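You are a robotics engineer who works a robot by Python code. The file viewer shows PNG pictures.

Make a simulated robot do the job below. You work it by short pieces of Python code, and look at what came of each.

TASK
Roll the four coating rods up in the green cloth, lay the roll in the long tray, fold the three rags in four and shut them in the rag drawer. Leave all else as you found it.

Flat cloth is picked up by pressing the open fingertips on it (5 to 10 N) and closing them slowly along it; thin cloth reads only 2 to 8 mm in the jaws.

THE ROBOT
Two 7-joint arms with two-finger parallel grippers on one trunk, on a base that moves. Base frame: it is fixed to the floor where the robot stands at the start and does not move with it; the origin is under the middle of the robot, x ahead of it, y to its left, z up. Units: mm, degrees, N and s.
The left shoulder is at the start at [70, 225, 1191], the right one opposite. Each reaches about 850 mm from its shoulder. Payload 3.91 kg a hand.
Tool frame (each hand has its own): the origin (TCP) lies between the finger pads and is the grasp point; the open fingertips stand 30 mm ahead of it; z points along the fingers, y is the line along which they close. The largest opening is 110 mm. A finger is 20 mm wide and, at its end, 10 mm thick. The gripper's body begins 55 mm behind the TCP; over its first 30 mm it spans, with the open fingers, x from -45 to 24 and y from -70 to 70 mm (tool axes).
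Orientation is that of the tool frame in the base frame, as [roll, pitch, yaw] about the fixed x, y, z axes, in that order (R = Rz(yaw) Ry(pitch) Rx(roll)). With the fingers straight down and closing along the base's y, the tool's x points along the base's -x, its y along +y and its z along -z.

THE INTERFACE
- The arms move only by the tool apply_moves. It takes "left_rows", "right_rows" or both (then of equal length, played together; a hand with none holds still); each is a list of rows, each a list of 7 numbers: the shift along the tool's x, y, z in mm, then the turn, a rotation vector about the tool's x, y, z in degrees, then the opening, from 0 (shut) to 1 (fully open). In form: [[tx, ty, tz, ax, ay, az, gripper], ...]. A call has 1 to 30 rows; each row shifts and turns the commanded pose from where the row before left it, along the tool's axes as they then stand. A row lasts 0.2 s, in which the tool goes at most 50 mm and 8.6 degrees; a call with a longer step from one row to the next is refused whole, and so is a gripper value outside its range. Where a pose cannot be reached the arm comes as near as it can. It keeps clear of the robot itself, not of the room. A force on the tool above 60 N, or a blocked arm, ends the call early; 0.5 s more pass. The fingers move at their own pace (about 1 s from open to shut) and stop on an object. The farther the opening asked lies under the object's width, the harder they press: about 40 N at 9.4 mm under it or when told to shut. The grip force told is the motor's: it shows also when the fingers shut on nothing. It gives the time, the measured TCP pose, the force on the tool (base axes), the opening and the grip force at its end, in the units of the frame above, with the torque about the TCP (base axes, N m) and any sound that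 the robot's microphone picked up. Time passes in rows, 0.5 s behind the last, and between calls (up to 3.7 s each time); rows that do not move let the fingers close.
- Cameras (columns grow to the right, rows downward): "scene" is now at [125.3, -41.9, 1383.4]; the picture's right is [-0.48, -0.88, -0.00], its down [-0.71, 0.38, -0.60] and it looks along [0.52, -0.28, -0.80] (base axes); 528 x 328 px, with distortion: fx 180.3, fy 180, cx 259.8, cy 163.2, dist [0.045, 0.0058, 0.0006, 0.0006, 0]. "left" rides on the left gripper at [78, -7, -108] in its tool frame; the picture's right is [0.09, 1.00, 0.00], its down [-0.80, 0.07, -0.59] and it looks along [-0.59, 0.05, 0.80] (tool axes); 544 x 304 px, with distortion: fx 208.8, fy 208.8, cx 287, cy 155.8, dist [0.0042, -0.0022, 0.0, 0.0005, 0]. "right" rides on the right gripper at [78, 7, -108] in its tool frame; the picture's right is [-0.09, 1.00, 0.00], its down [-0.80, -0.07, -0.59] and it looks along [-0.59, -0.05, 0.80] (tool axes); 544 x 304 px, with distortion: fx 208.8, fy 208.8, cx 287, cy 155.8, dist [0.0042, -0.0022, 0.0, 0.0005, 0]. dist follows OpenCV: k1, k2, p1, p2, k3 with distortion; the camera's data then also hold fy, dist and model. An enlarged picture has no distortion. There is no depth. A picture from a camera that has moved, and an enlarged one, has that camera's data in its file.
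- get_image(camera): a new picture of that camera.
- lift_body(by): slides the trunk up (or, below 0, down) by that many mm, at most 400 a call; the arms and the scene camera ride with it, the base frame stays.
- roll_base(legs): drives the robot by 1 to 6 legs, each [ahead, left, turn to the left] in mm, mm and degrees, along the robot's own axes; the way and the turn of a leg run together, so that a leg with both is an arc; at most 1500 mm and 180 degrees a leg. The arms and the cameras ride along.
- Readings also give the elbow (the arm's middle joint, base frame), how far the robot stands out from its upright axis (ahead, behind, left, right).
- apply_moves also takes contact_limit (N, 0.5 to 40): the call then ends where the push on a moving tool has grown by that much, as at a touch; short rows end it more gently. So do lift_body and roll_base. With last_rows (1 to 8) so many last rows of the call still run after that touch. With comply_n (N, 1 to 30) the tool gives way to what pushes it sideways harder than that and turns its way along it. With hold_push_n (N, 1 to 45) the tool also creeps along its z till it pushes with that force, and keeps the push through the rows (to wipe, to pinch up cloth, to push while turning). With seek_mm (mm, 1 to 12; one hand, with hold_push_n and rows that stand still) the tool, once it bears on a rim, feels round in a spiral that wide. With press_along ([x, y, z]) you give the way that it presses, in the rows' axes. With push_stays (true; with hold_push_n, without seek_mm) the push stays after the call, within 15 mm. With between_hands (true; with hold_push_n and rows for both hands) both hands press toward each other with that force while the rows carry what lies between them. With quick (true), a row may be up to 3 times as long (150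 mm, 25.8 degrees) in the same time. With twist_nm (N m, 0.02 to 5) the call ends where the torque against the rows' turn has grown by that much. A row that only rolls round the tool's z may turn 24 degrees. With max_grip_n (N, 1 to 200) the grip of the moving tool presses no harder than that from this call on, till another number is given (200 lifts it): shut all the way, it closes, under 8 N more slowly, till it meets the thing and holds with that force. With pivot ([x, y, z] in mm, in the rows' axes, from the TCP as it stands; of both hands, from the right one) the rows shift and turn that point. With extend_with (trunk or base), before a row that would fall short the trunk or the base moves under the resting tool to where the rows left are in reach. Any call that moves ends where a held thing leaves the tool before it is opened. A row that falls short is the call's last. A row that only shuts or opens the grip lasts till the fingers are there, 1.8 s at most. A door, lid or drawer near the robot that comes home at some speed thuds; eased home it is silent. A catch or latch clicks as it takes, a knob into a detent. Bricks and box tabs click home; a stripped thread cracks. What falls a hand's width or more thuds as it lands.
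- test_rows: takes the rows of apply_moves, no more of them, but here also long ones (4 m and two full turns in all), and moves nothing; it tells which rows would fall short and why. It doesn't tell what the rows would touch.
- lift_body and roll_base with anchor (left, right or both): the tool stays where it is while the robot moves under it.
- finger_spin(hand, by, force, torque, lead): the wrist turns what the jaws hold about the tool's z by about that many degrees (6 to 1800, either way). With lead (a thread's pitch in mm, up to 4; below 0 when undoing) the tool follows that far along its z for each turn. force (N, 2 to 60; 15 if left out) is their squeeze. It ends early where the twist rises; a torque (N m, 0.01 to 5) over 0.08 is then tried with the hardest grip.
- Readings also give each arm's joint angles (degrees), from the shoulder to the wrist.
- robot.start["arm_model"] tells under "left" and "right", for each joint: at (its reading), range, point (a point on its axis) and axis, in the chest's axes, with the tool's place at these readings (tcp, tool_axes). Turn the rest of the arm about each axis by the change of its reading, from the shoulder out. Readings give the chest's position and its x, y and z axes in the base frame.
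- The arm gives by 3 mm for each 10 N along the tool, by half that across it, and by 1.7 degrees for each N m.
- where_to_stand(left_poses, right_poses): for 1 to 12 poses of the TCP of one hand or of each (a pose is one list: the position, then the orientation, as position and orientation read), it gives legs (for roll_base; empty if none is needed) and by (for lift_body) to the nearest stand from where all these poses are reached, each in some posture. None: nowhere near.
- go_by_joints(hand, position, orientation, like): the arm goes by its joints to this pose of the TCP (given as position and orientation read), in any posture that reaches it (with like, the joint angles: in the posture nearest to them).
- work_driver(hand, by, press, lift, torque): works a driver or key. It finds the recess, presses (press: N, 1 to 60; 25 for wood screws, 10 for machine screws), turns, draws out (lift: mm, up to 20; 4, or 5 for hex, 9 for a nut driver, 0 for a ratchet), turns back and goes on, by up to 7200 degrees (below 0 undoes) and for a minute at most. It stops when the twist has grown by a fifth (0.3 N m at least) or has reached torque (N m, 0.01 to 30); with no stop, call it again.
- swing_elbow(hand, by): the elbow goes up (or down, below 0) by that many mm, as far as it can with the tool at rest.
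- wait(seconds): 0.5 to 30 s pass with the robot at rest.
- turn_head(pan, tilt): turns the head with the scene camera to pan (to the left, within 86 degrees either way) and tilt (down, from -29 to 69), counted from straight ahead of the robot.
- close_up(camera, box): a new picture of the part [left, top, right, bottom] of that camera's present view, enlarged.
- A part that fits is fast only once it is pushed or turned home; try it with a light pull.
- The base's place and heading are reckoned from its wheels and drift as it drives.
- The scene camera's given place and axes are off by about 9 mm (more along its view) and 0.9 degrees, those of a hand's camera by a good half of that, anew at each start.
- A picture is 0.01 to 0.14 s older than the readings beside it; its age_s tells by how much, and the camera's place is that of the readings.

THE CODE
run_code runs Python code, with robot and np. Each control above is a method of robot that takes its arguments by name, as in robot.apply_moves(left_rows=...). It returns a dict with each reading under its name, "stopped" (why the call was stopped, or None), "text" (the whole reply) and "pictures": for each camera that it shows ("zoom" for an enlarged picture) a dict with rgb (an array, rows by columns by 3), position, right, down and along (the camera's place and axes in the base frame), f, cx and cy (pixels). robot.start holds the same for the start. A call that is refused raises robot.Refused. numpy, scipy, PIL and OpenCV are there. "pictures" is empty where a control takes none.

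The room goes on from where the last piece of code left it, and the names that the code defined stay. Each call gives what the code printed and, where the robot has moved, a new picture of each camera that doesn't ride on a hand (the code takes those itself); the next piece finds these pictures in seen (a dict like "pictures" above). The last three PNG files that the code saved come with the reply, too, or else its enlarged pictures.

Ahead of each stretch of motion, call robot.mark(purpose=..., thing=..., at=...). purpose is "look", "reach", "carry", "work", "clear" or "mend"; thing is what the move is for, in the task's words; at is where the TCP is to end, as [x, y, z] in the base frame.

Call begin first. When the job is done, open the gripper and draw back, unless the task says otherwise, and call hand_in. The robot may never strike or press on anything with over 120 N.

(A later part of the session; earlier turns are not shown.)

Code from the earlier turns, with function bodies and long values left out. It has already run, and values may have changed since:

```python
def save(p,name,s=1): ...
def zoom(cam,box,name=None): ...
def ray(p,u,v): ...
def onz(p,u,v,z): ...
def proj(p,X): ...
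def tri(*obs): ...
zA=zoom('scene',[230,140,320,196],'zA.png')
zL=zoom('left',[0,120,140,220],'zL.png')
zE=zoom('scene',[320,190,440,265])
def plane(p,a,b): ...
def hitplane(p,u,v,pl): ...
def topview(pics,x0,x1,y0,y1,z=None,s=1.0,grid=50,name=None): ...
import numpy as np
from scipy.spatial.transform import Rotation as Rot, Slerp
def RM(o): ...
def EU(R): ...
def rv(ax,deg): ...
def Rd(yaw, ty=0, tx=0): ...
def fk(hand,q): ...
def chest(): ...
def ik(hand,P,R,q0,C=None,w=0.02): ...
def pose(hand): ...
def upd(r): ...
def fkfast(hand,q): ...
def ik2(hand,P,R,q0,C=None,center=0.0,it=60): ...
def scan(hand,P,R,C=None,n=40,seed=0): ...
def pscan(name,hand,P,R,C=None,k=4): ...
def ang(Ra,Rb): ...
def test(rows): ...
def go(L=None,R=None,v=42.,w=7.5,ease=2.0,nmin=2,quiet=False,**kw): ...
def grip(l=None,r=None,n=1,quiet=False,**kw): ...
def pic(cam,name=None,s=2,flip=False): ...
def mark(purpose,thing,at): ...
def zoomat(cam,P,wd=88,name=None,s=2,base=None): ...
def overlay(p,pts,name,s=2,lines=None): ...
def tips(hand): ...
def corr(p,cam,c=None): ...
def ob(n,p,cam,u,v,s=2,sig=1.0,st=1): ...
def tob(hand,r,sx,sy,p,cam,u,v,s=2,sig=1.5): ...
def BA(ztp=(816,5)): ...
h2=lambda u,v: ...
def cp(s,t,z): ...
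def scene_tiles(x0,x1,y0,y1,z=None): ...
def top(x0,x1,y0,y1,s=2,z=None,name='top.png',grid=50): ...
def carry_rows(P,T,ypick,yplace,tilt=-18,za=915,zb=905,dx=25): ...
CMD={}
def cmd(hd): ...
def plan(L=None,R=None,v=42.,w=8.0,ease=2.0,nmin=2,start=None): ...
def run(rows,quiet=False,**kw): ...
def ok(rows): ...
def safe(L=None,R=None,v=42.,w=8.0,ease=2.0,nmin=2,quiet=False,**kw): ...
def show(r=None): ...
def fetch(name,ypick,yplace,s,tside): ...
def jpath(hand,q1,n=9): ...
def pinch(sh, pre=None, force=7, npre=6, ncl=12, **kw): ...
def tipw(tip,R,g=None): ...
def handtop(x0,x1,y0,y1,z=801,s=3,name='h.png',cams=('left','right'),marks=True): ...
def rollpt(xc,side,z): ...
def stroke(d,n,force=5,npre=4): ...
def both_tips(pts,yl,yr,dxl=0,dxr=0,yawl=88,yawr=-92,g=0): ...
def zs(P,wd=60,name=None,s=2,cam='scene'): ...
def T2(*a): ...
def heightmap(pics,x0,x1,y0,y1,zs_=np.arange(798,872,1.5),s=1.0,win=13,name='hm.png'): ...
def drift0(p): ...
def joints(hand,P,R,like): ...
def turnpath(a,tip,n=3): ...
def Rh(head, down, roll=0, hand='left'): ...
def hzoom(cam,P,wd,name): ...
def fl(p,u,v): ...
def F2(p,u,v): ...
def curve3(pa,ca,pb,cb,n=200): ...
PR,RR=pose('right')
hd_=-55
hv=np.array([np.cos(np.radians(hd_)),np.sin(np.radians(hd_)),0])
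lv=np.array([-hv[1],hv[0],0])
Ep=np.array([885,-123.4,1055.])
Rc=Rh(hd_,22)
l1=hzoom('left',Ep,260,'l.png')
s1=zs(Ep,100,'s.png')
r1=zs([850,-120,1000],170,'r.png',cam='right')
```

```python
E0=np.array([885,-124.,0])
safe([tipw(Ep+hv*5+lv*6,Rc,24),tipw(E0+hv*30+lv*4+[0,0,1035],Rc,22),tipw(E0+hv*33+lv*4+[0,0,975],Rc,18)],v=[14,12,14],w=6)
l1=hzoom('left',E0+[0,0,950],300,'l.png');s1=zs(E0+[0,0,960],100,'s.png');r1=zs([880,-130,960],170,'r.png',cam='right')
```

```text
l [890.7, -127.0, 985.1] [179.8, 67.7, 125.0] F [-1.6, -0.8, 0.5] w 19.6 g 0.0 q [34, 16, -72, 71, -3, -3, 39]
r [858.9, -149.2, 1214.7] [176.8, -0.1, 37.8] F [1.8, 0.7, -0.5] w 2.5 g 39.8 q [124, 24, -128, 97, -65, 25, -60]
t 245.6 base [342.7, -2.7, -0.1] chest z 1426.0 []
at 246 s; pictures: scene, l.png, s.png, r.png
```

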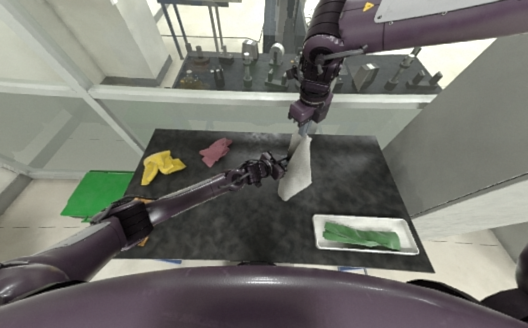

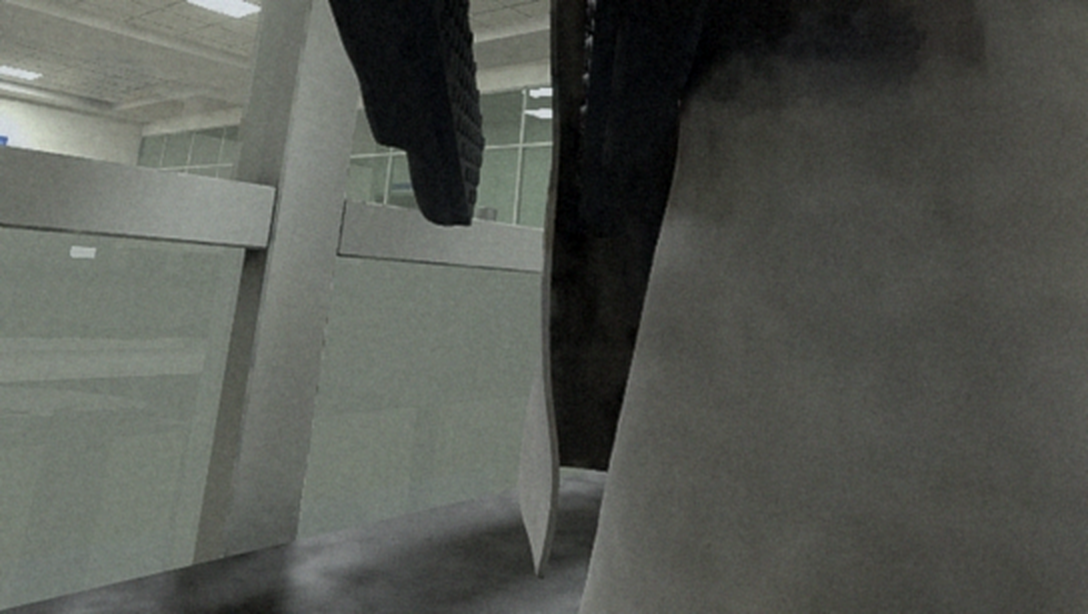

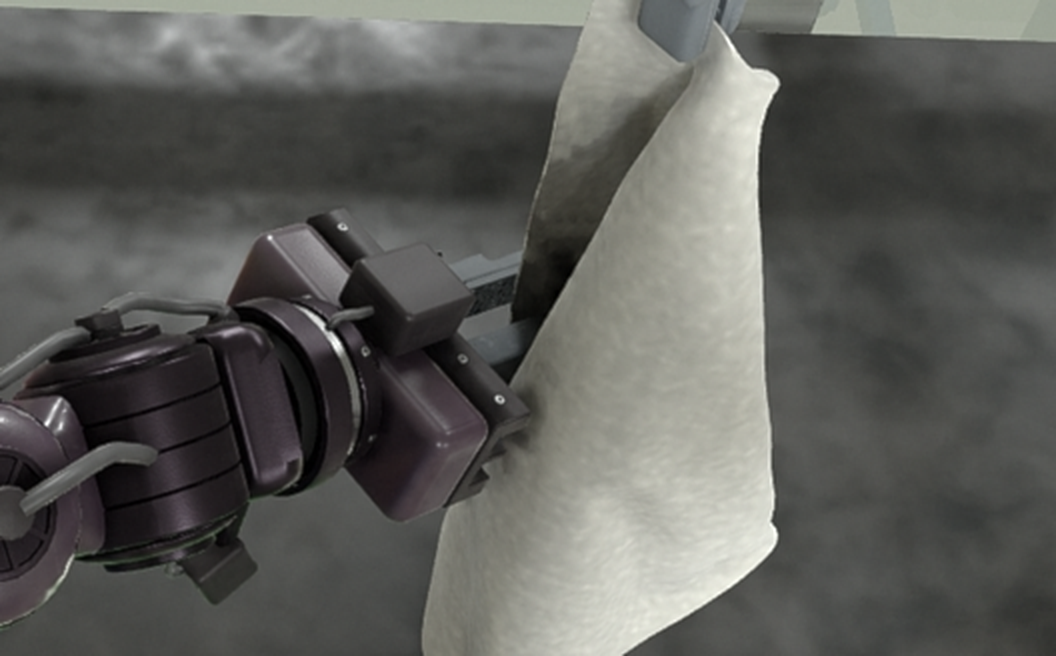

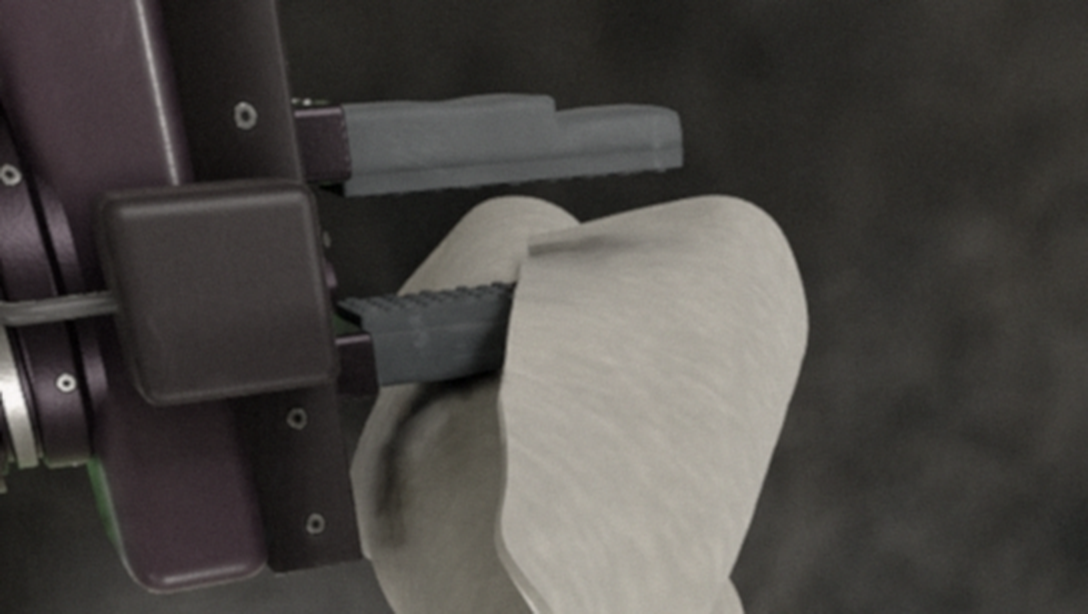

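```python
Cn,e=T2(F2(l1,540,577),(r1,530,236));print(Cn,e)
Rc=Rh(-55,8)
tg=Cn+hv*27+lv*1+[0,0,19]
safe([tipw(tg,Rc,16)],v=12,w=4,quiet=True)
l1=hzoom('left',tg,300,'l0.png')
grip(l=0,n=1)
l1=hzoom('left',tg,300,'l.png');r1=zs([880,-130,960],170,'r.png',cam='right')
```

```text
[ 881.7 -128.9  913.3] [0.4, 0.4]
l [881.6, -126.5, 936.4] [178.4, 81.8, 123.4] F [-0.3, -0.9, 0.6] w 1.9 g 40.0 q [28, 7, -71, 50, 9, 23, 34]
r [858.9, -149.5, 1214.6] [176.8, -0.1, 37.8] F [1.7, 0.6, -0.4] w 2.5 g 39.7 q [124, 24, -128, 97, -65, 25, -60]
t 250.0 base [342.7, -2.7, -0.1] chest z 1426.0 []
at 250 s; pictures: scene, l0.png, l.png, r.png
```

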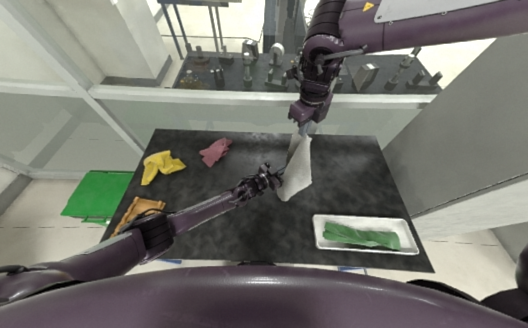

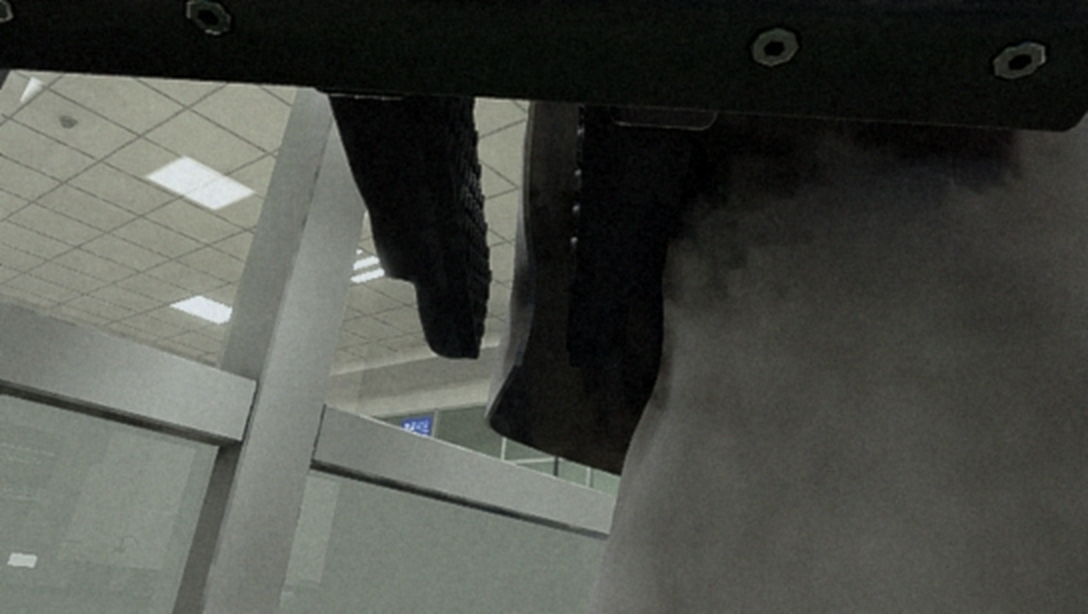

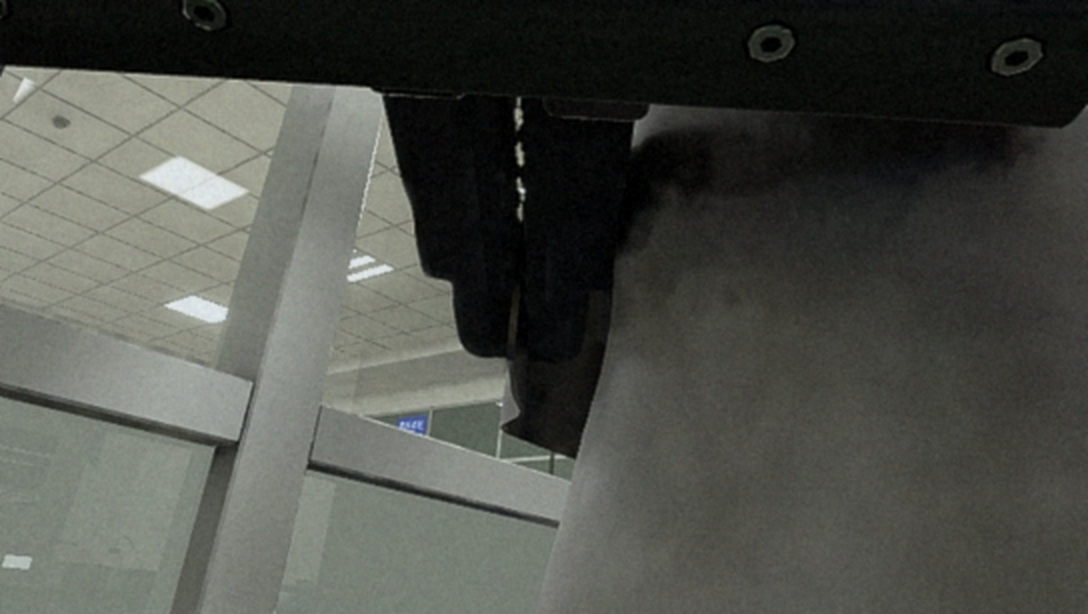

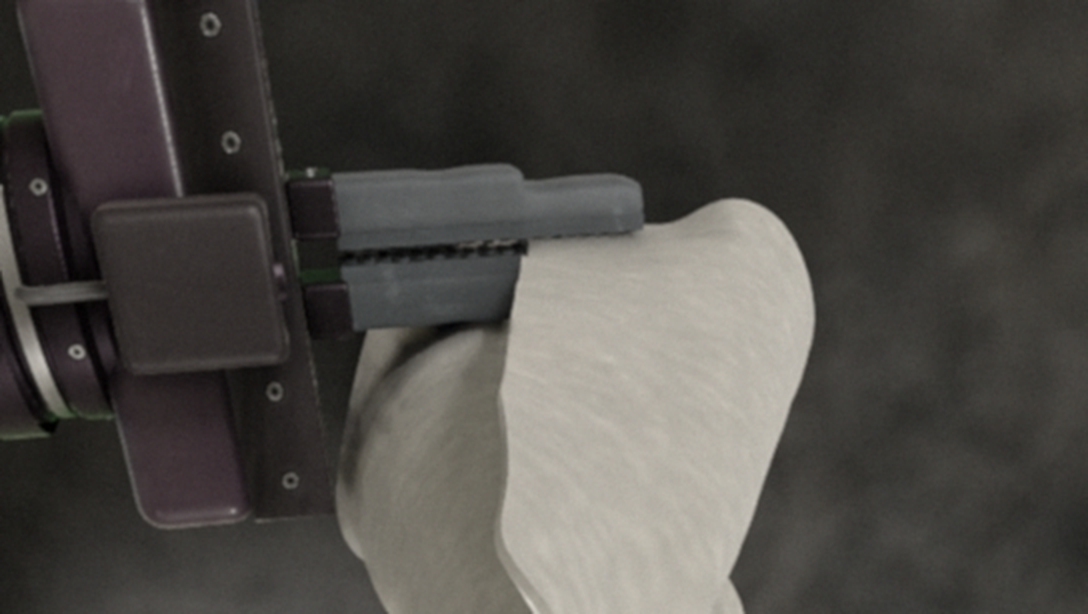

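```python
def tipof(hd):
    P,R=pose(hd);return P+R[:,2]*30
def slerp(Ra,Rb,s): return Ra@Rot.from_rotvec(s*Rot.from_matrix(Ra.T@Rb).as_rotvec()).as_matrix()
def spread(holder,tipH,RH,RC,d,n=5):
    other='left' if holder=='right' else 'right';sg=1 if holder=='right' else -1
    h0=tipof(holder);c0=tipof(other);RH0=pose(holder)[1];RC0=pose(other)[1];v0=c0-h0;d0=np.linalg.norm(v0);u0=v0/d0;u1=np.array([0,sg,0.])
    W={'left':[],'right':[]}
    for i in range(1,n+1):
        s=i/n;om=np.arccos(u0@u1);u=(np.sin((1-s)*om)*u0+np.sin(s*om)*u1)/np.sin(om)
        hh=h0+(np.array(tipH)-h0)*s;dd=d0+(d-d0)*s-12*np.sin(np.pi*s)
        W[holder].append(tipw(hh,slerp(RH0,RH,s),0));W[other].append(tipw(hh+u*dd,slerp(RC0,RC,s),0))
    return W['left'],W['right']
for tl_ in (0,-20):
    Lw,Rw=spread('right',[830,-130,1125],Rd(90,tl_,20),Rd(90,tl_,0),248)
    print(tl_,ok(plan(Lw,Rw,v=30,w=6)))
```

```text
0 True
-20 True
at 250 s; pictures: scene
```

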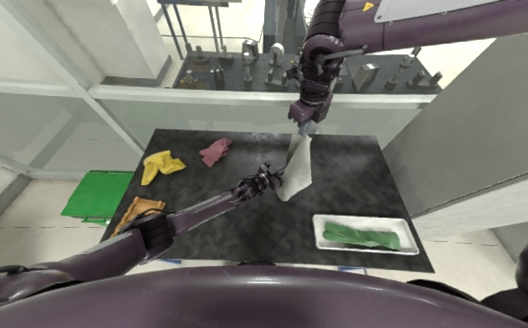

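```python
Lw,Rw=spread('right',[850,-130,1125],Rd(90,-12,20),Rd(90,-12,0),248)
mark('work','white rag',Lw[-1][0])
safe(Lw,Rw,v=30,w=6)
s1=zs([850,-5,1000],170,'s.png');_=pic('left','l.png',2,True)
```

```text
l [844.2, 118.7, 1153.7] [167.9, 0.0, 89.9] F [-0.2, 1.5, 1.0] w 1.9 g 40.0 q [89, 36, -91, 103, -84, -12, 67]
r [844.1, -140.1, 1151.5] [168.0, -20.1, 89.7] F [1.4, 1.0, 1.6] w 2.5 g 40.4 q [113, 47, -126, 111, -44, 6, -114]
t 254.0 base [342.7, -2.7, -0.1] chest z 1426.2 []
at 255 s; pictures: scene, s.png, l.png
```

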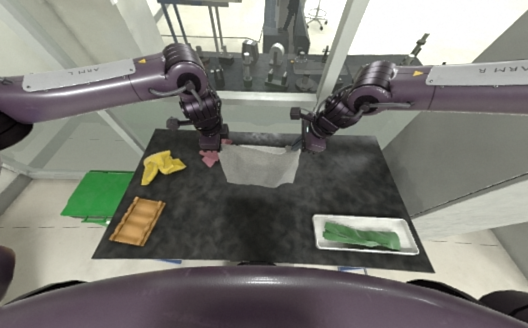

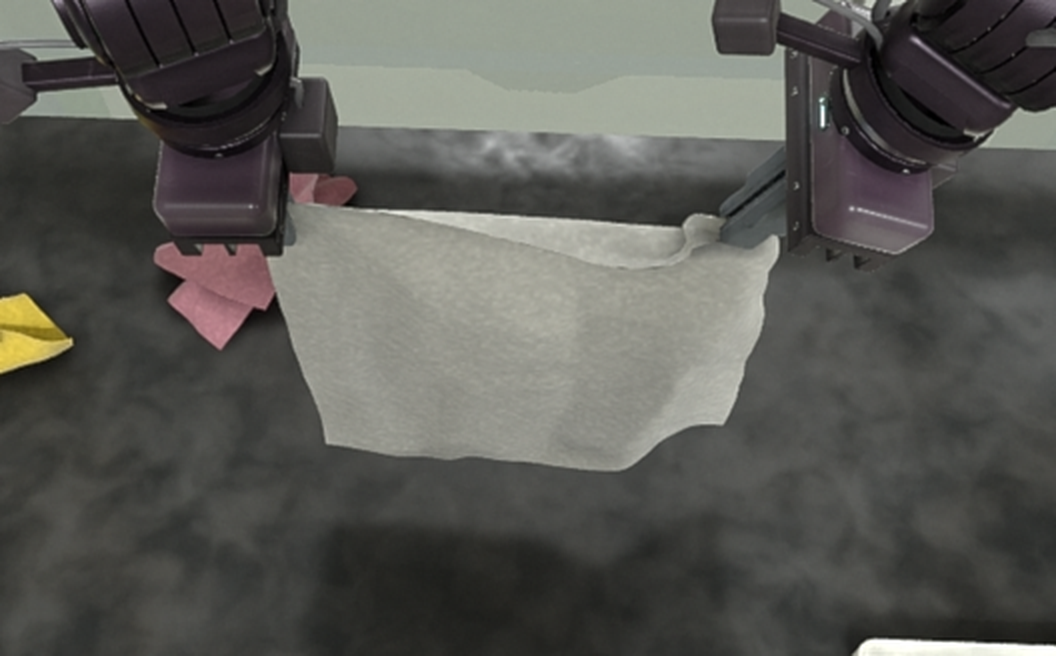

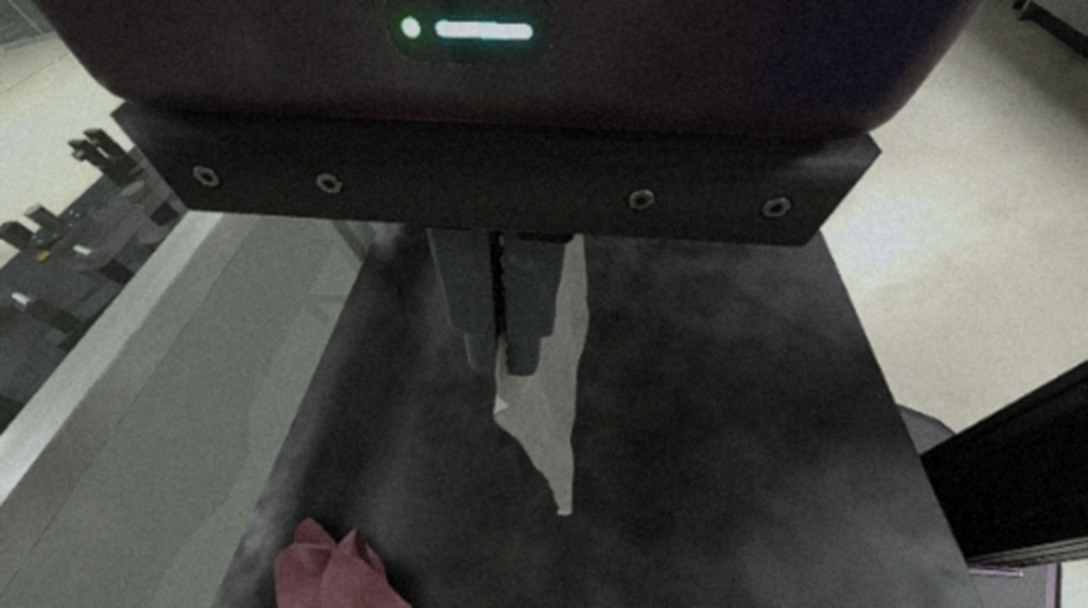

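```python
pts=[(895,1088,-10,18),(860,1045,-8,16),(745,955,-4,12),(690,922,0,10)]
Lw=[tipw([x,122,z],Rd(90,t,0),0) for x,z,t,b in pts];Rw=[tipw([x,-132,z],Rd(90,t,b),0) for x,z,t,b in pts]
mark('work','white rag',Lw[-1][0])
safe(Lw,Rw,v=[20,20,24,20],w=5)
_=top(640,940,-220,220,2.3,z=802,grid=20);_=pic('left','l.png',2,True)
```

```text
l [689.5, 121.6, 951.9] [179.7, 0.3, 90.0] F [-0.9, -0.1, 1.4] w 1.9 g 40.1 q [73, 36, -113, 108, -62, -23, 69]
r [689.3, -137.6, 951.4] [-179.9, -10.0, 89.9] F [0.8, -0.3, -0.9] w 2.5 g 40.5 q [82, 41, -126, 111, -43, -15, -118]
t 258.6 base [342.7, -2.7, -0.1] chest z 1425.9 []
at 259 s; pictures: scene, top.png, l.png
```

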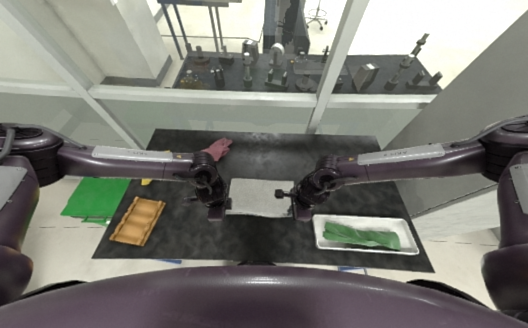

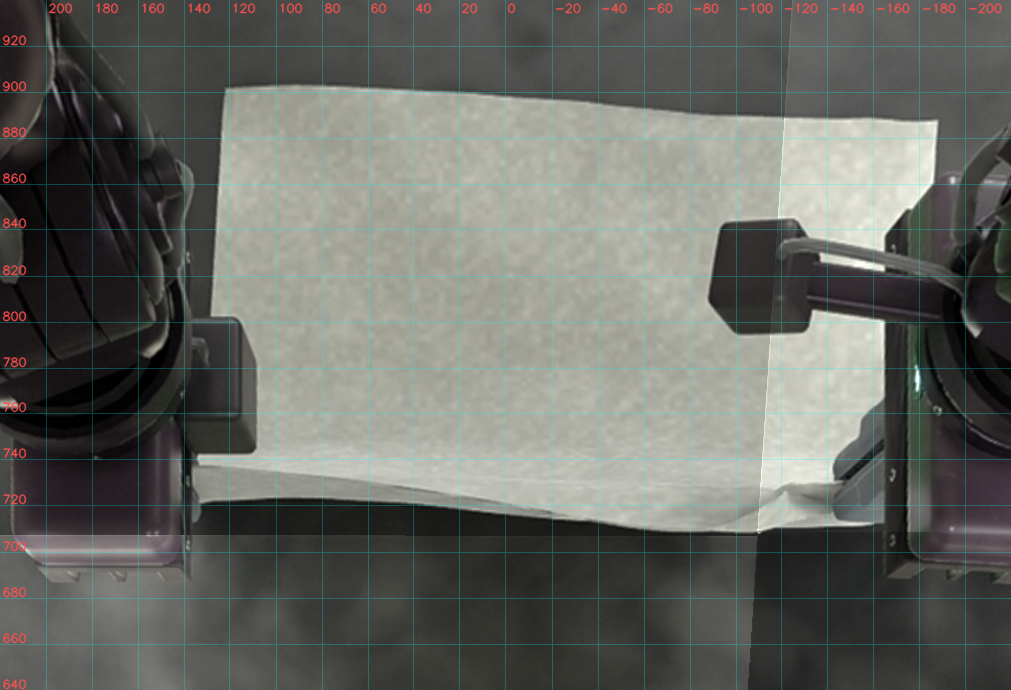

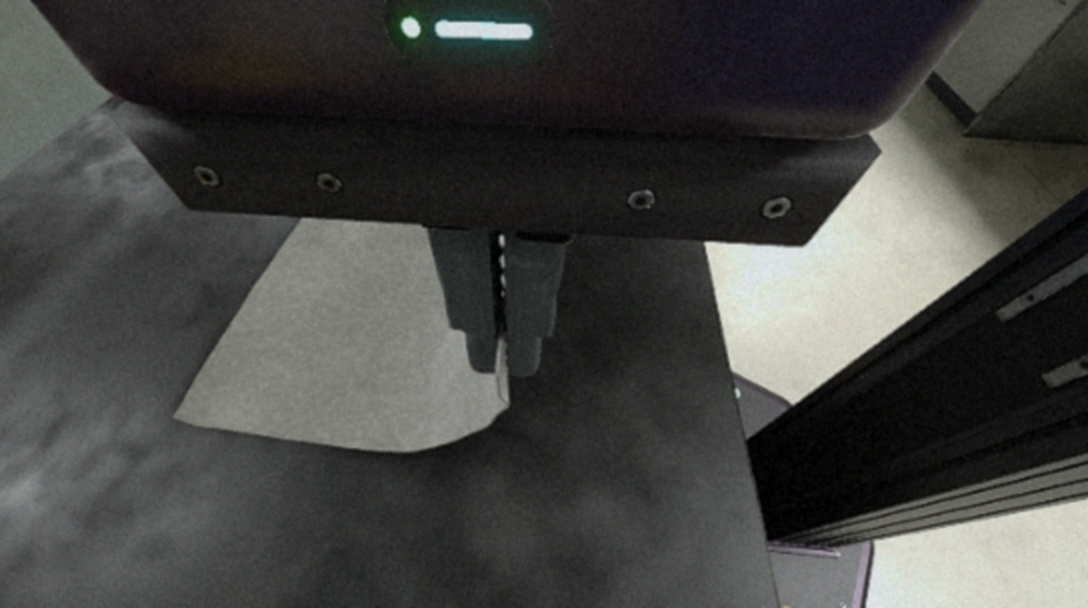

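```python
pts=[(0.35,920,0,82,6),(0.72,880,4,70,3),(0.96,828,8,58,0),(1.0,812,10,55,0)]
l0=np.array([690,122.]);l1_=np.array([878,103.]);r0=np.array([690,-132.]);r1_=np.array([859,-153.])
Lw=[tipw([*(l0+(l1_-l0)*s),z],Rd(90-2.6*s,t,0),0) for s,z,t,yw,b in pts];Rw=[tipw([*(r0+(r1_-r0)*s),z],Rd(yw,t*.6,b),0) for s,z,t,yw,b in pts]
safe(Lw,Rw,v=[20,20,16,8],w=5)
_=top(700,960,-220,220,2.3,z=804,grid=20);_=pic('left','l.png',2,True);_=pic('right','r.png',2,True)
```

```text
NOT OK left hand would fall short: row 15, 16 (row 15: joint 3 at its end (1 is at the shoulder); short by 5.0 mm and 0.0 degrees; another posture of the arm reaches the last pose; with extend_with the robot looks for a place from which the rows are in reach)
Traceback (most recent call last):
  File "code86", line 5, in <module>
    safe(Lw,Rw,v=[20,20,16,8],w=5)
    ~~~~^^^^^^^^^^^^^^^^^^^^^^^^^^
AssertionError
at 259 s; pictures: scene
```

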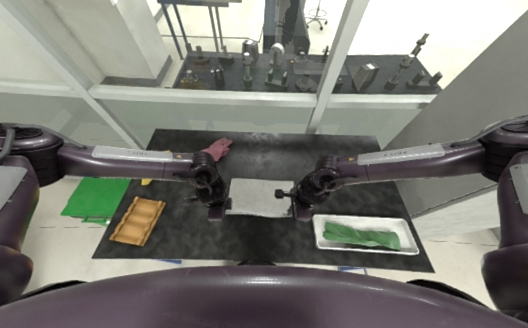

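```python
safe([tipw([635,124,918],Rd(90,0,0),0)],[tipw([635,-131,918],Rd(90,0,10),0)],v=18,quiet=True)
def corners_top(x0,x1,y0,y1,s=2.3,z=802): return top(x0,x1,y0,y1,s,z=z,grid=20)
_=corners_top(640,900,-220,220)
```

```text
at 260 s; pictures: scene, top.png
```

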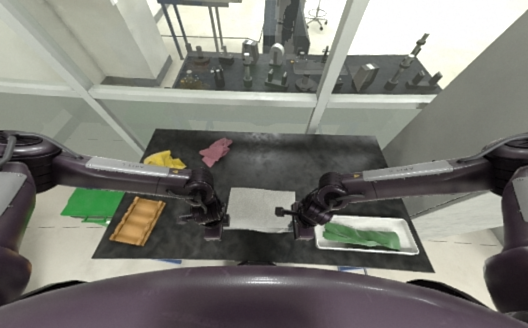

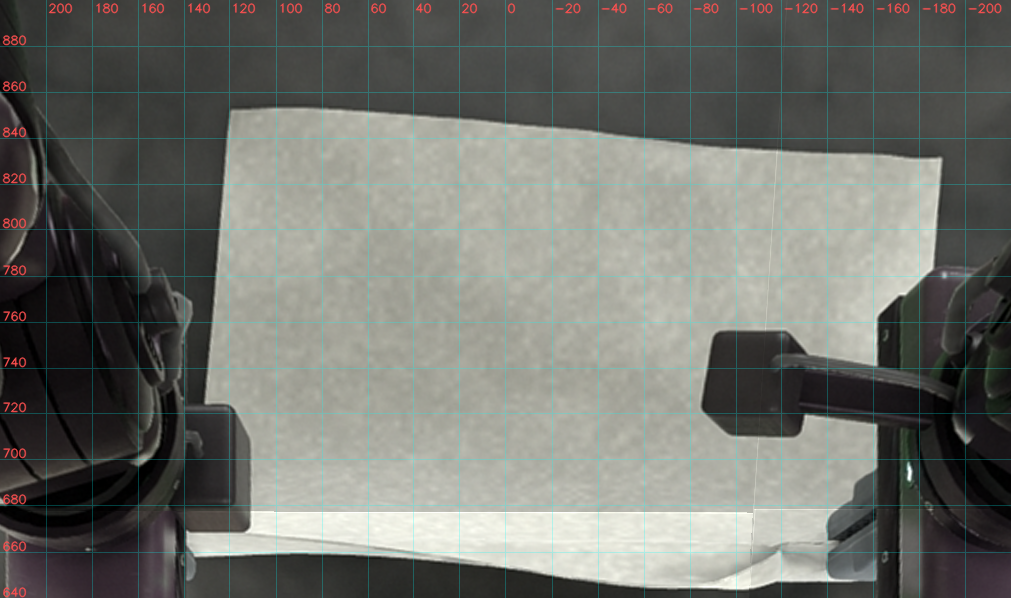

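```python
l0=np.array([635,124.]);l1_=np.array([828,102.]);r0=np.array([635,-131.]);r1_=np.array([803,-156.])
Lw=[tipw([*(l0+(l1_-l0)*s),z],Rd(90-3.9*s,t,0),0) for s,z,t,yw,b in pts];Rw=[tipw([*(r0+(r1_-r0)*s),z],Rd(yw,t*.6,b),0) for s,z,t,yw,b in pts]
mark('work','white rag',Lw[-1][0])
safe(Lw,Rw,v=[20,20,16,8],w=5)
_=corners_top(640,900,-220,220,z=804);_=pic('left','l.png',2,True);_=pic('right','r.png',2,True)
```

```text
l [834.7, 101.2, 841.1] [-169.9, 0.7, 86.2] F [0.0, -1.5, 1.3] w 1.9 g 40.1 q [63, 2, -118, 34, -59, 12, 37]
r [806.6, -155.3, 841.7] [-175.3, 3.3, 55.4] F [0.8, 3.0, -1.0] w 2.5 g 40.2 q [65, 18, -116, 58, -53, 0, -100]
t 264.1 base [342.7, -2.7, -0.1] chest z 1425.7 []
at 264 s; pictures: scene, top.png, l.png, r.png
```

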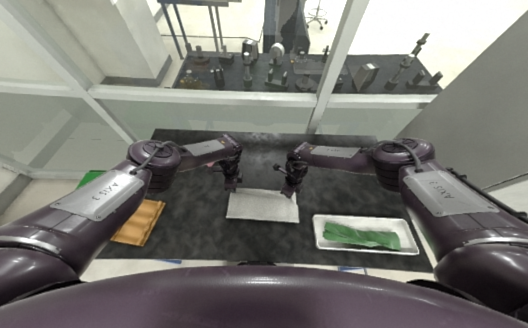

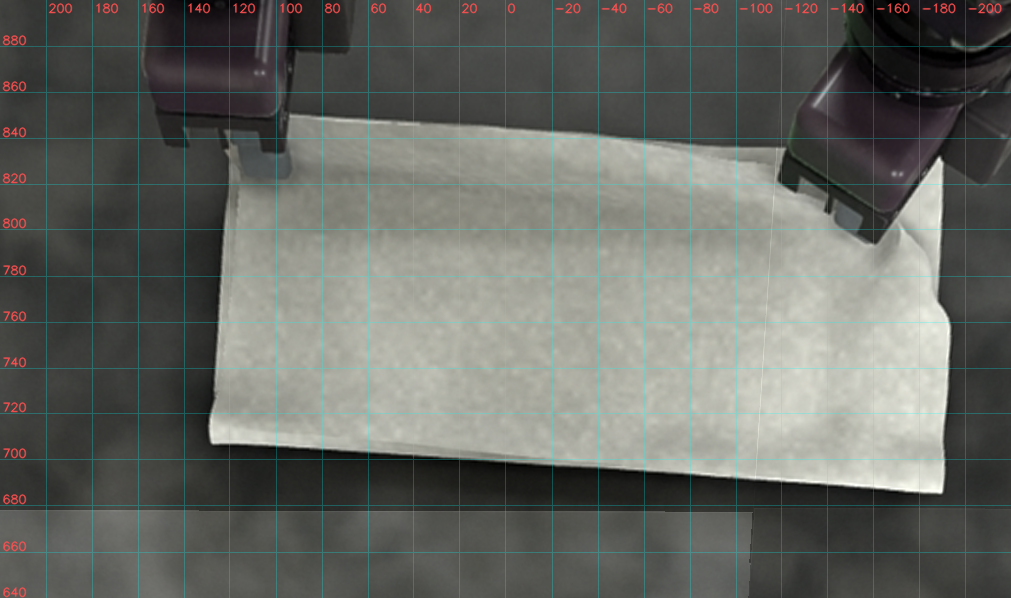

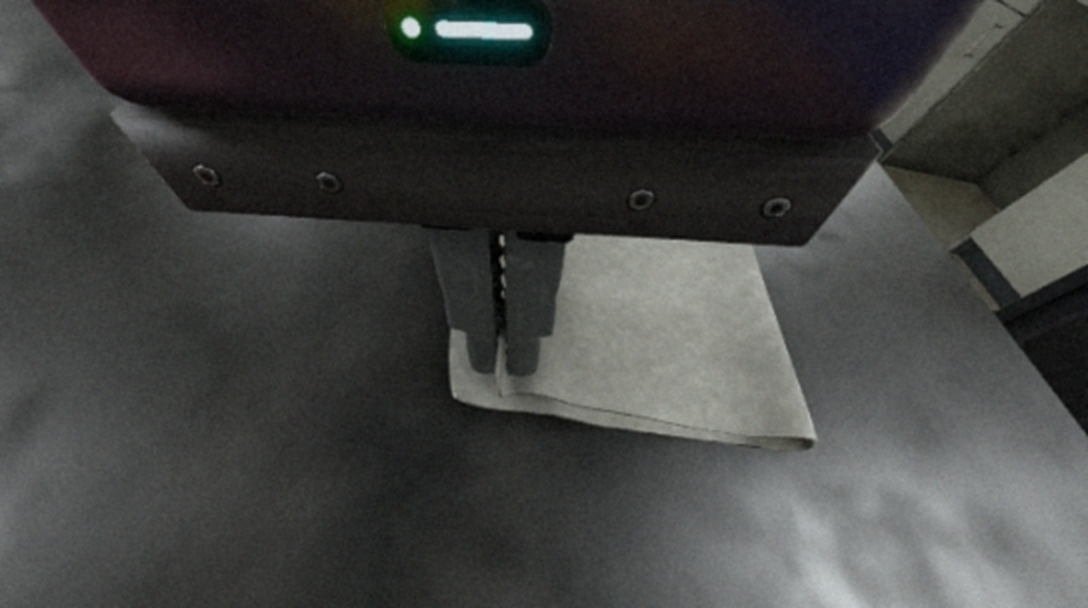

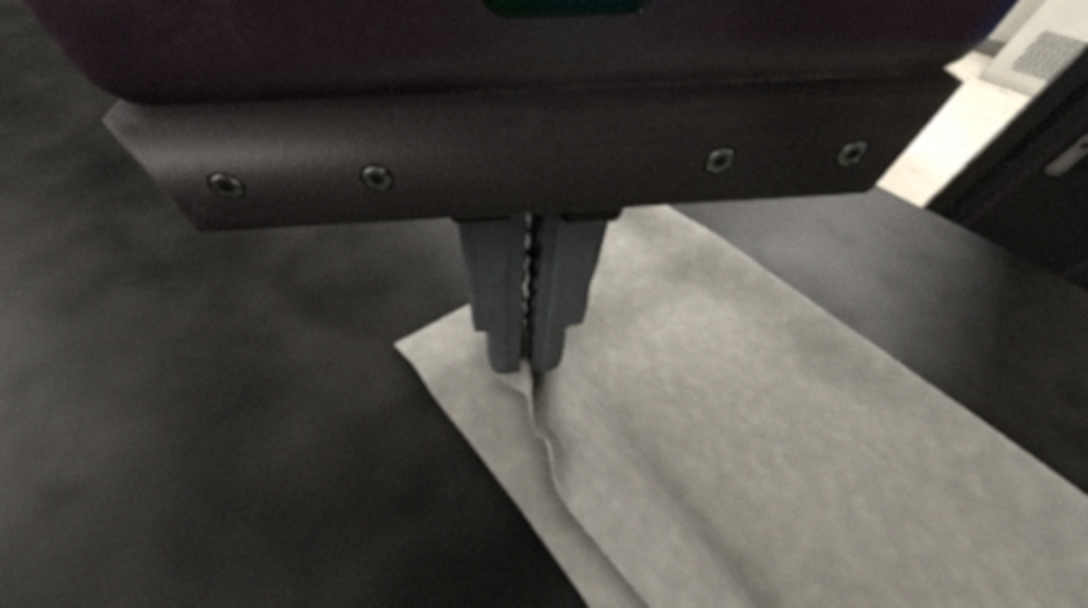

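```python
PL,RL=pose('left');PR,RR=pose('right')
mark('clear','white rag',PL+[0,60,70])
dl=RL[:,1].copy();dl[2]=0;dr=RR[:,1].copy();dr[2]=0
go([(PL+dl*12+[0,0,-2],RL,36)],[(PR+dr*12+[0,0,-2],RR,36)],nmin=4,quiet=True)
safe([(PL+dl*16+[0,4,30],RL,36),([790,190,910],Rd(88),36)],[(PR+dr*16+[0,0,30],RR,36),([790,-200,915],Rd(30),36)],v=[14,26],w=6)
_=corners_top(640,900,-220,220,z=804)
```

```text
l [789.4, 190.7, 910.6] [-180.0, -0.1, 88.1] F [0.1, 0.9, 0.4] w 36.3 g 0.1 q [72, 36, -113, 85, -55, -12, 47]
r [789.9, -198.6, 916.3] [179.8, -0.1, 29.7] F [0.4, 1.3, -1.2] w 35.9 g 0.2 q [70, 38, -108, 85, -58, -14, -73]
t 267.8 base [342.7, -2.7, -0.1] chest z 1425.4 []
at 268 s; pictures: scene, top.png
```

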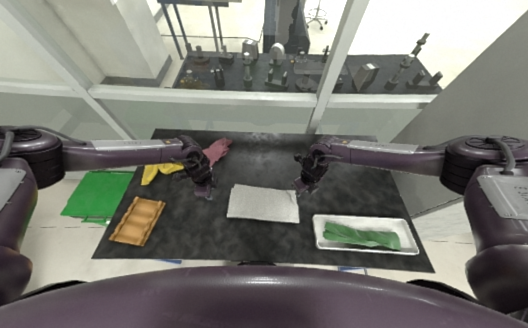

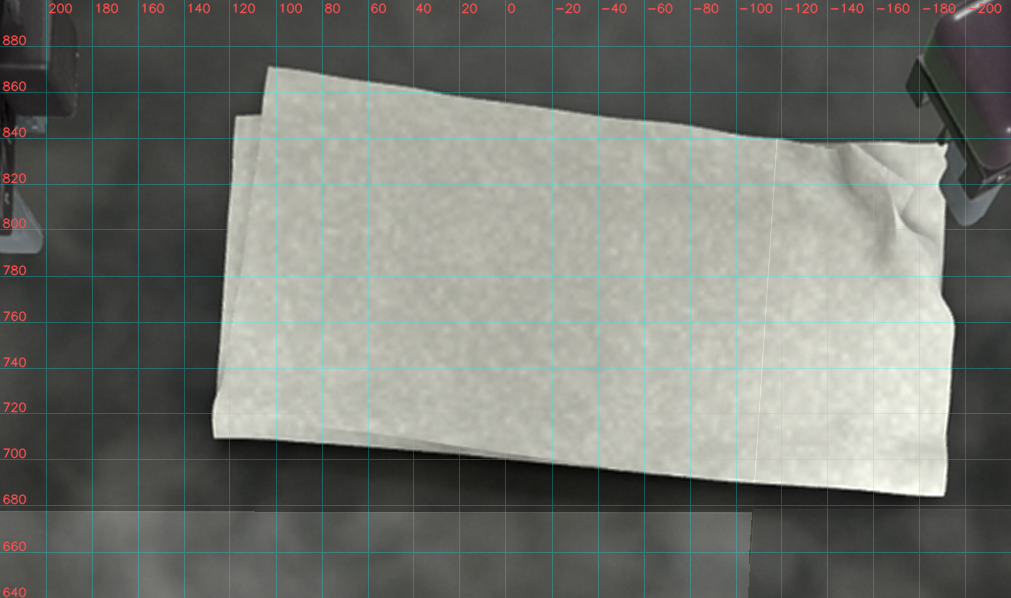

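```python
zAc=drift0(corr(zA,'scene'));zEc=drift0(corr(zE,'scene'));zLc=drift0(corr(zL,'left'))
e1=tri((zAc,267,184),(zLc,163,104),(zEc,*h2(538,541)));print('bar end',e1)
hz=e1[0][2]
print('other end',onz(zAc,410,127,hz),onz(zEc,*h2(903,640),hz))
print('posts',onz(zAc,258,147,hz),onz(zAc,374,100,hz),onz(zEc,*h2(553,468),hz),onz(zEc,*h2(840,546),hz))
def onx(p,u,v,x):
    o,d=ray(p,u,v);return o+d*(x-o[0])/d[0]
print('front corner',onx(zAc,97,248,539),onx(zEc,*h2(172,424),539),'right bottom',onx(zAc,485,92,527))
for C in([343,0,1290],[343,0,1230],[150,0,1290]):
    print('==',C)
    for x in(490,350,190):
        for tl_ in(-45,):
            pscan(f'x{x} t{tl_}','right',[x,-410,712],Rd(-92,tl_),C,4)
```

```text
bar end (array([ 498.9, -345.2,  702.5]), [0.2, 0.2, 0.3])
other end [ 491.8 -478.2  702.5] [ 494.9 -480.3  702.5]
posts [ 533.1 -358.1  702.5] [ 529.2 -468.8  702.5] [ 533.3 -357.2  702.5] [ 529.  -467.5  702.5]
front corner [ 539.  -214.5  650.7] [ 539.  -214.1  650. ] right bottom [ 527.  -603.8  638.6]
== [343, 0, 1290]
x490 t-45 33
     [27, 0, 130, 80, 83, -103, 58] [538, -237, 1019] 1
     [39, 0, 145, 92, 27, -97, 100] [587, -234, 1048] 2
     [8, 65, -122, 84, 70, -18, -8] [419, -487, 1149] 14
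     [-57, 55, -28, 90, 38, 6, -32] [271, -464, 1179] 9
x350 t-45 35
     [10, 1, 135, 74, 66, -115, 68] [451, -244, 994] 0
     [-51, -8, 59, 75, -62, 13, -109] [183, -199, 1095] 15
     [-34, 56, -88, 70, 77, -2, -12] [309, -461, 1139] 7
     [-63, 48, -37, 78, 53, 20, -28] [231, -437, 1181] 3
x190 t-45 24
     [-43, 13, -31, 2, 84, 59, 8] [220, -278, 1065] 0
     [-52, 14, 53, 23, -80, 38, -140] [192, -310, 1104] 4
     [-59, 11, 42, 39, -65, 47, -124] [168, -291, 1126] 7
     [-63, 10, 35, 46, -53, 51, -113] [157, -288, 1142] 3
== [343, 0, 1230]
x490 t-45 33
     [24, -13, 116, 98, 77, -115, 78] [523, -172, 957] 0
     [-41, -17, 64, 101, -64, -9, -95] [227, -155, 1002] 6
     [-66, 6, 32, 105, -28, 7, -74] [147, -267, 1093] 0
     [115, 109, 147, 103, 51, -1, -26] [319, -502, 1169] 0
x350 t-45 29
     [-49, -16, 74, 87, -75, 4, -106] [194, -158, 1032] 7
     [-65, -8, 51, 92, -54, 18, -95] [145, -194, 1093] 1
     [147, 114, 85, 85, 84, -4, -17] [333, -489, 1115] 0
     [105, 123, 145, 91, 60, 15, -28] [248, -468, 1169] 2
x190 t-45 29
     [-59, -1, 70, 52, -84, 23, -129] [155, -234, 1072] 0
     [-65, 0, 59, 57, -75, 33, -123] [143, -238, 1093] 1
     [116, 141, 121, 52, 84, 23, -8] [197, -400, 1114] 0
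     [106, 145, 146, 60, 68, 39, -19] [171, -384, 1146] 1
== [150, 0, 1290]
x490 t-45 38
     [-7, -16, 66, 84, -51, -32, -114] [189, -159, 998] 7
     [46, -16, 134, 86, -34, -71, 172] [417, -154, 1077] 0
     [62, 4, 146, 86, 39, -70, 87] [472, -256, 1135] 1
     [51, 61, -146, 84, 46, -25, 10] [330, -478, 1180] 1
x350 t-45 35
     [-22, -17, 73, 86, -64, -21, -110] [114, -153, 1017] 6
     [42, 1, 138, 88, 57, -91, 76] [407, -241, 1059] 9
     [32, 61, -147, 85, 69, -27, 0] [285, -480, 1151] 0
     [-33, 67, -57, 90, 46, -5, -21] [154, -492, 1173] 33
x190 t-45 34
     [13, 0, 131, 75, 74, -115, 64] [272, -236, 996] 0
     [-48, -9, 60, 79, -61, 9, -107] [1, -190, 1084] 14
     [-63, 2, 35, 84, -36, 22, -89] [-42, -247, 1139] 3
     [-63, 50, -33, 82, 49, 17, -31] [45, -445, 1184] 3
at 268 s; pictures: none, as the robot has not moved
```

```python
M=np.array([773,-36.5,0.]);yawM=175.
pscan('mid','left',M+[0,0,870],Rd(yawM),None,6)
pscan('drawer','left',[470,-420,700],Rd(178),[150,-140,1290],6)
pscan('drawer hi','left',[470,-300,900],Rd(178),[150,-140,1290],6)
pscan('carry','left',[700,-36,1010],Rd(178,-15),None,6)
print(ok(plan(L=[([780,60,900],Rd(135),50),(M+[0,0,865],Rd(yawM),50),(M+[0,0,835],Rd(yawM),50)],R=[([720,-300,930],Rd(-20),36),([650,-400,950],Rd(-70),36),([640,-420,950],Rd(-80),36)])))
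```

```text
mid 25
     [12, -7, -35, 67, -3, -81, 34] [491, 174, 1138] 16
     [13, -6, -35, 66, -12, -80, 43] [497, 179, 1139] 17
     [14, -6, -35, 66, -20, -80, 51] [504, 183, 1140] 17
     [11, -23, -26, 58, 53, -71, -26] [483, 99, 1160] 0
     [29, -1, -47, 56, -58, -67, 95] [570, 203, 1168] 22
     [51, 0, -88, 53, -65, -31, 130] [650, 206, 1237] 19
drawer 0
drawer hi 26
     [10, -15, -55, 88, -2, -106, 56] [277, -6, 1011] 8
     [7, -18, -49, 87, -21, -106, 69] [266, -18, 1013] 5
     [5, -22, -41, 84, -44, -108, 85] [258, -39, 1020] 1
     [27, -15, -78, 78, 71, -114, 6] [349, -10, 1038] 1
     [27, -15, -79, 78, 72, -115, 6] [351, -11, 1039] 0
     [93, -23, -118, 81, -61, 8, -167] [486, -46, 1297] 0
carry 18
     [3, 1, -39, 104, -57, -98, 94] [447, 218, 1126] 17
     [2, -5, -34, 101, -75, -102, 106] [443, 189, 1128] 9
     [1, -8, -31, 99, -84, -104, 110] [439, 171, 1130] 0
     [8, 12, -57, 109, 3, -95, 53] [469, 269, 1132] 20
     [16, 12, -71, 106, 44, -97, 25] [504, 269, 1141] 18
     [94, -5, -125, 104, -59, -18, -164] [713, 181, 1435] 8
True
at 268 s; pictures: scene
```

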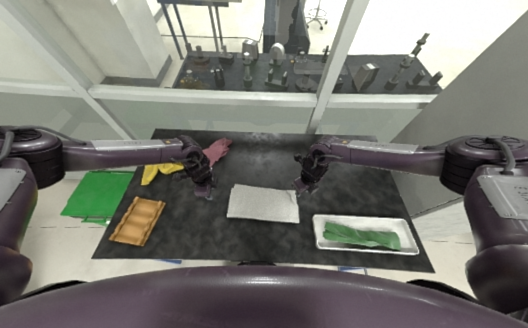

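```python
def best(hand,P,R,C=None,n=60):
    o=scan(hand,P,R,C,n);return max(o,key=lambda a:a[2]) if o else None
C=[200,0,1300]
for tl_ in(-45,-65):
    for x in(430,490,350,190):
        b=best('right',[x,-412,712 if x!=430 else 770],Rd(-92,tl_),C);print(tl_,x,np.round(b[0]).astype(int),np.round(b[1]),round(b[2]))
for nm,P,R_ in [('rag',[773,-36,831],Rd(175)),('rag0',[773,-36,831],Rd(-5)),('back',[465,-420,700],Rd(178)),('front',[330,-400,700],Rd(178)),('hi',[450,-300,1010],Rd(178))]:
    b=best('right',P,R_,C);print(nm,np.round(b[0]).astype(int),np.round(b[1]),round(b[2]))
```

```text
-45 430 [-28  78 -63 101  47 -11 -18] [ 237. -512. 1225.] 37
-45 490 [-16  66 -62  87  35  -9 -17] [ 239. -490. 1167.] 49
-45 350 [-37  63 -59  86  51  -1 -21] [ 185. -483. 1175.] 29
-45 190 [ -49   -7   63   68  -66   13 -114] [  49. -206. 1095.] 16
-65 430 [-37  60 -51  85  62   8 -23] [ 178. -474. 1162.] 22
-65 490 [-25  49 -49  70  50  13 -24] [ 192. -438. 1106.] 34
-65 350 [ -41    1   45   68  -52   31 -105] [  80. -241. 1066.] 24
-65 190 [ -48   13   36   40  -65   58 -123] [  64. -301. 1093.] 18
rag [ 49  -4 -31  33 -64 -66  91] [ 505. -193. 1120.] 19
rag0 [ 50  -4 -33  32 -65 -65 -88] [ 507. -193. 1122.] 19
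back [ 34  71 -95  88 -31 -14 102] [ 331. -500. 1205.] 52
front [-22  77 -53 101 -16 -22  90] [ 248. -511. 1220.] 43
Traceback (most recent call last):
  File "code92", line 9, in <module>
    b=best('right',P,R_,C);print(nm,np.round(b[0]).astype(int),np.round(b[1]),round(b[2]))
                                             ~^^^
TypeError: 'NoneType' object is not subscriptable
at 268 s; pictures: none, as the robot has not moved
```

```python
def pbest(nm,hand,P,R,C=None):
    b=best(hand,P,R,C);print(nm,None if b is None else (np.round(b[0]).astype(int).tolist(),np.round(b[1]).tolist(),round(b[2])));return b
for C in([130,0,1426],[150,-60,1400]):
    print(C)
    for x,z in((440,770),(490,712),(340,712),(170,712)):
        pbest(x,'right',[x,-412,z],Rd(-92,-42),C)
C=[343,0,1426]
for nm,P,R_ in [('rag',[773,-36,831],Rd(175)),('hi1',[600,-100,1000],Rd(178)),('hi2',[470,-200,960],Rd(178)),('hi3',[465,-300,900],Rd(178)),('back',[465,-420,700],Rd(178)),('front',[330,-400,700],Rd(178)),('front hi',[330,-280,880],Rd(178))]:
    pbest(nm,'right',P,R_,C)
```

```text
[130, 0, 1426]
440 ([-4, 55, -70, 69, 29, -5, -14], [191.0, -457.0, 1239.0], 55)
490 ([-7, 30, -26, 44, 2, 11, -49], [183.0, -364.0, 1162.0], 42)
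340 ([-18, 40, -54, 51, 32, 11, -23], [133.0, -403.0, 1195.0], 48)
170 ([-32, 29, -48, 34, 45, 28, -21], [67.0, -355.0, 1190.0], 32)
[150, -60, 1400]
440 ([-8, 57, -71, 83, 34, -14, -20], [200.0, -524.0, 1223.0], 50)
490 ([-4, 43, -61, 62, 24, -6, -23], [210.0, -473.0, 1169.0], 60)
340 ([-24, 43, -57, 67, 38, 1, -27], [134.0, -476.0, 1186.0], 42)
170 ([-39, 33, -54, 52, 51, 17, -26], [64.0, -432.0, 1190.0], 27)
rag ([24, 7, -46, 58, -51, -61, 94], [547.0, -245.0, 1160.0], 30)
hi1 ([-29, 8, -21, 128, -21, -99, 45], [283.0, -259.0, 1157.0], 16)
hi2 ([-32, 62, -32, 136, -49, -62, 112], [345.0, -483.0, 1291.0], 8)
hi3 ([-44, 77, -28, 123, -22, -41, 95], [368.0, -512.0, 1359.0], 21)
back ([0, 56, -78, 66, -10, -10, 87], [414.0, -461.0, 1244.0], 64)
front ([-13, 55, -85, 68, 9, -12, 87], [370.0, -457.0, 1243.0], 53)
front hi ([-4, 75, -104, 119, 24, -42, 79], [398.0, -508.0, 1334.0], 25)
at 268 s; pictures: none, as the robot has not moved
```

```python
mark('reach','rag drawer',[487,-412,713])
upd(robot.roll_base(legs=[[-215,0,0]]));CMD.clear()
Rdr=Rd(-92,-42);H=np.array([496.5,-412.5,702.5])
pre=H-Rdr[:,2]*70
rows=plan(R=[([480,-290,915],Rd(-10,-12),30),([425,-390,850],Rd(-65,-32),30),(pre,Rdr,30)],v=36,w=8)
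print(ok(rows));show()
```

```text
True
l [577.5, 191.7, 911.1] [-180.0, -0.1, 88.0] F [0.1, 2.2, 1.7] w 36.3 g 0.1 q [72, 36, -113, 85, -55, -12, 47]
r [577.7, -197.9, 916.3] [179.8, -0.1, 29.6] F [-1.2, 1.9, -0.5] w 35.9 g 0.0 q [70, 37, -109, 85, -58, -14, -74]
t 270.0 base [130.1, -1.5, -0.3] chest z 1425.4 []
at 270 s; pictures: scene
```

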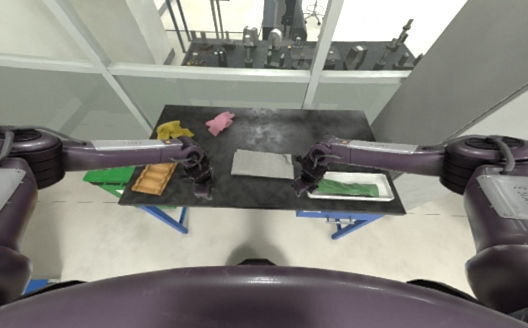

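```python
run(rows)
r1=zs(H,330,None,cam='right');overlay(r1,[H,H+[2.3,67,0],H+[-2.3,-67,0],[533,-357.6,702.5],[529,-468,702.5]],'r.png')
s1=zs(H,110,None);overlay(s1,[H,H+[2.3,67,0],H+[-2.3,-67,0],[533,-357.6,702.5],[529,-468,702.5]],'s.png')
```

```text
l [578.4, 190.9, 910.8] [-179.9, -0.1, 88.0] F [0.2, 2.3, 1.2] w 36.3 g 0.1 q [72, 36, -113, 85, -55, -12, 46]
r [450.3, -413.2, 753.9] [-138.0, 1.4, -91.6] F [2.4, -0.7, 1.0] w 30.0 g 0.0 q [20, 52, -110, 62, 39, -14, 6]
t 274.4 base [130.3, -1.5, -0.3] chest z 1425.6 []
at 274 s; pictures: scene, r.png, s.png
```

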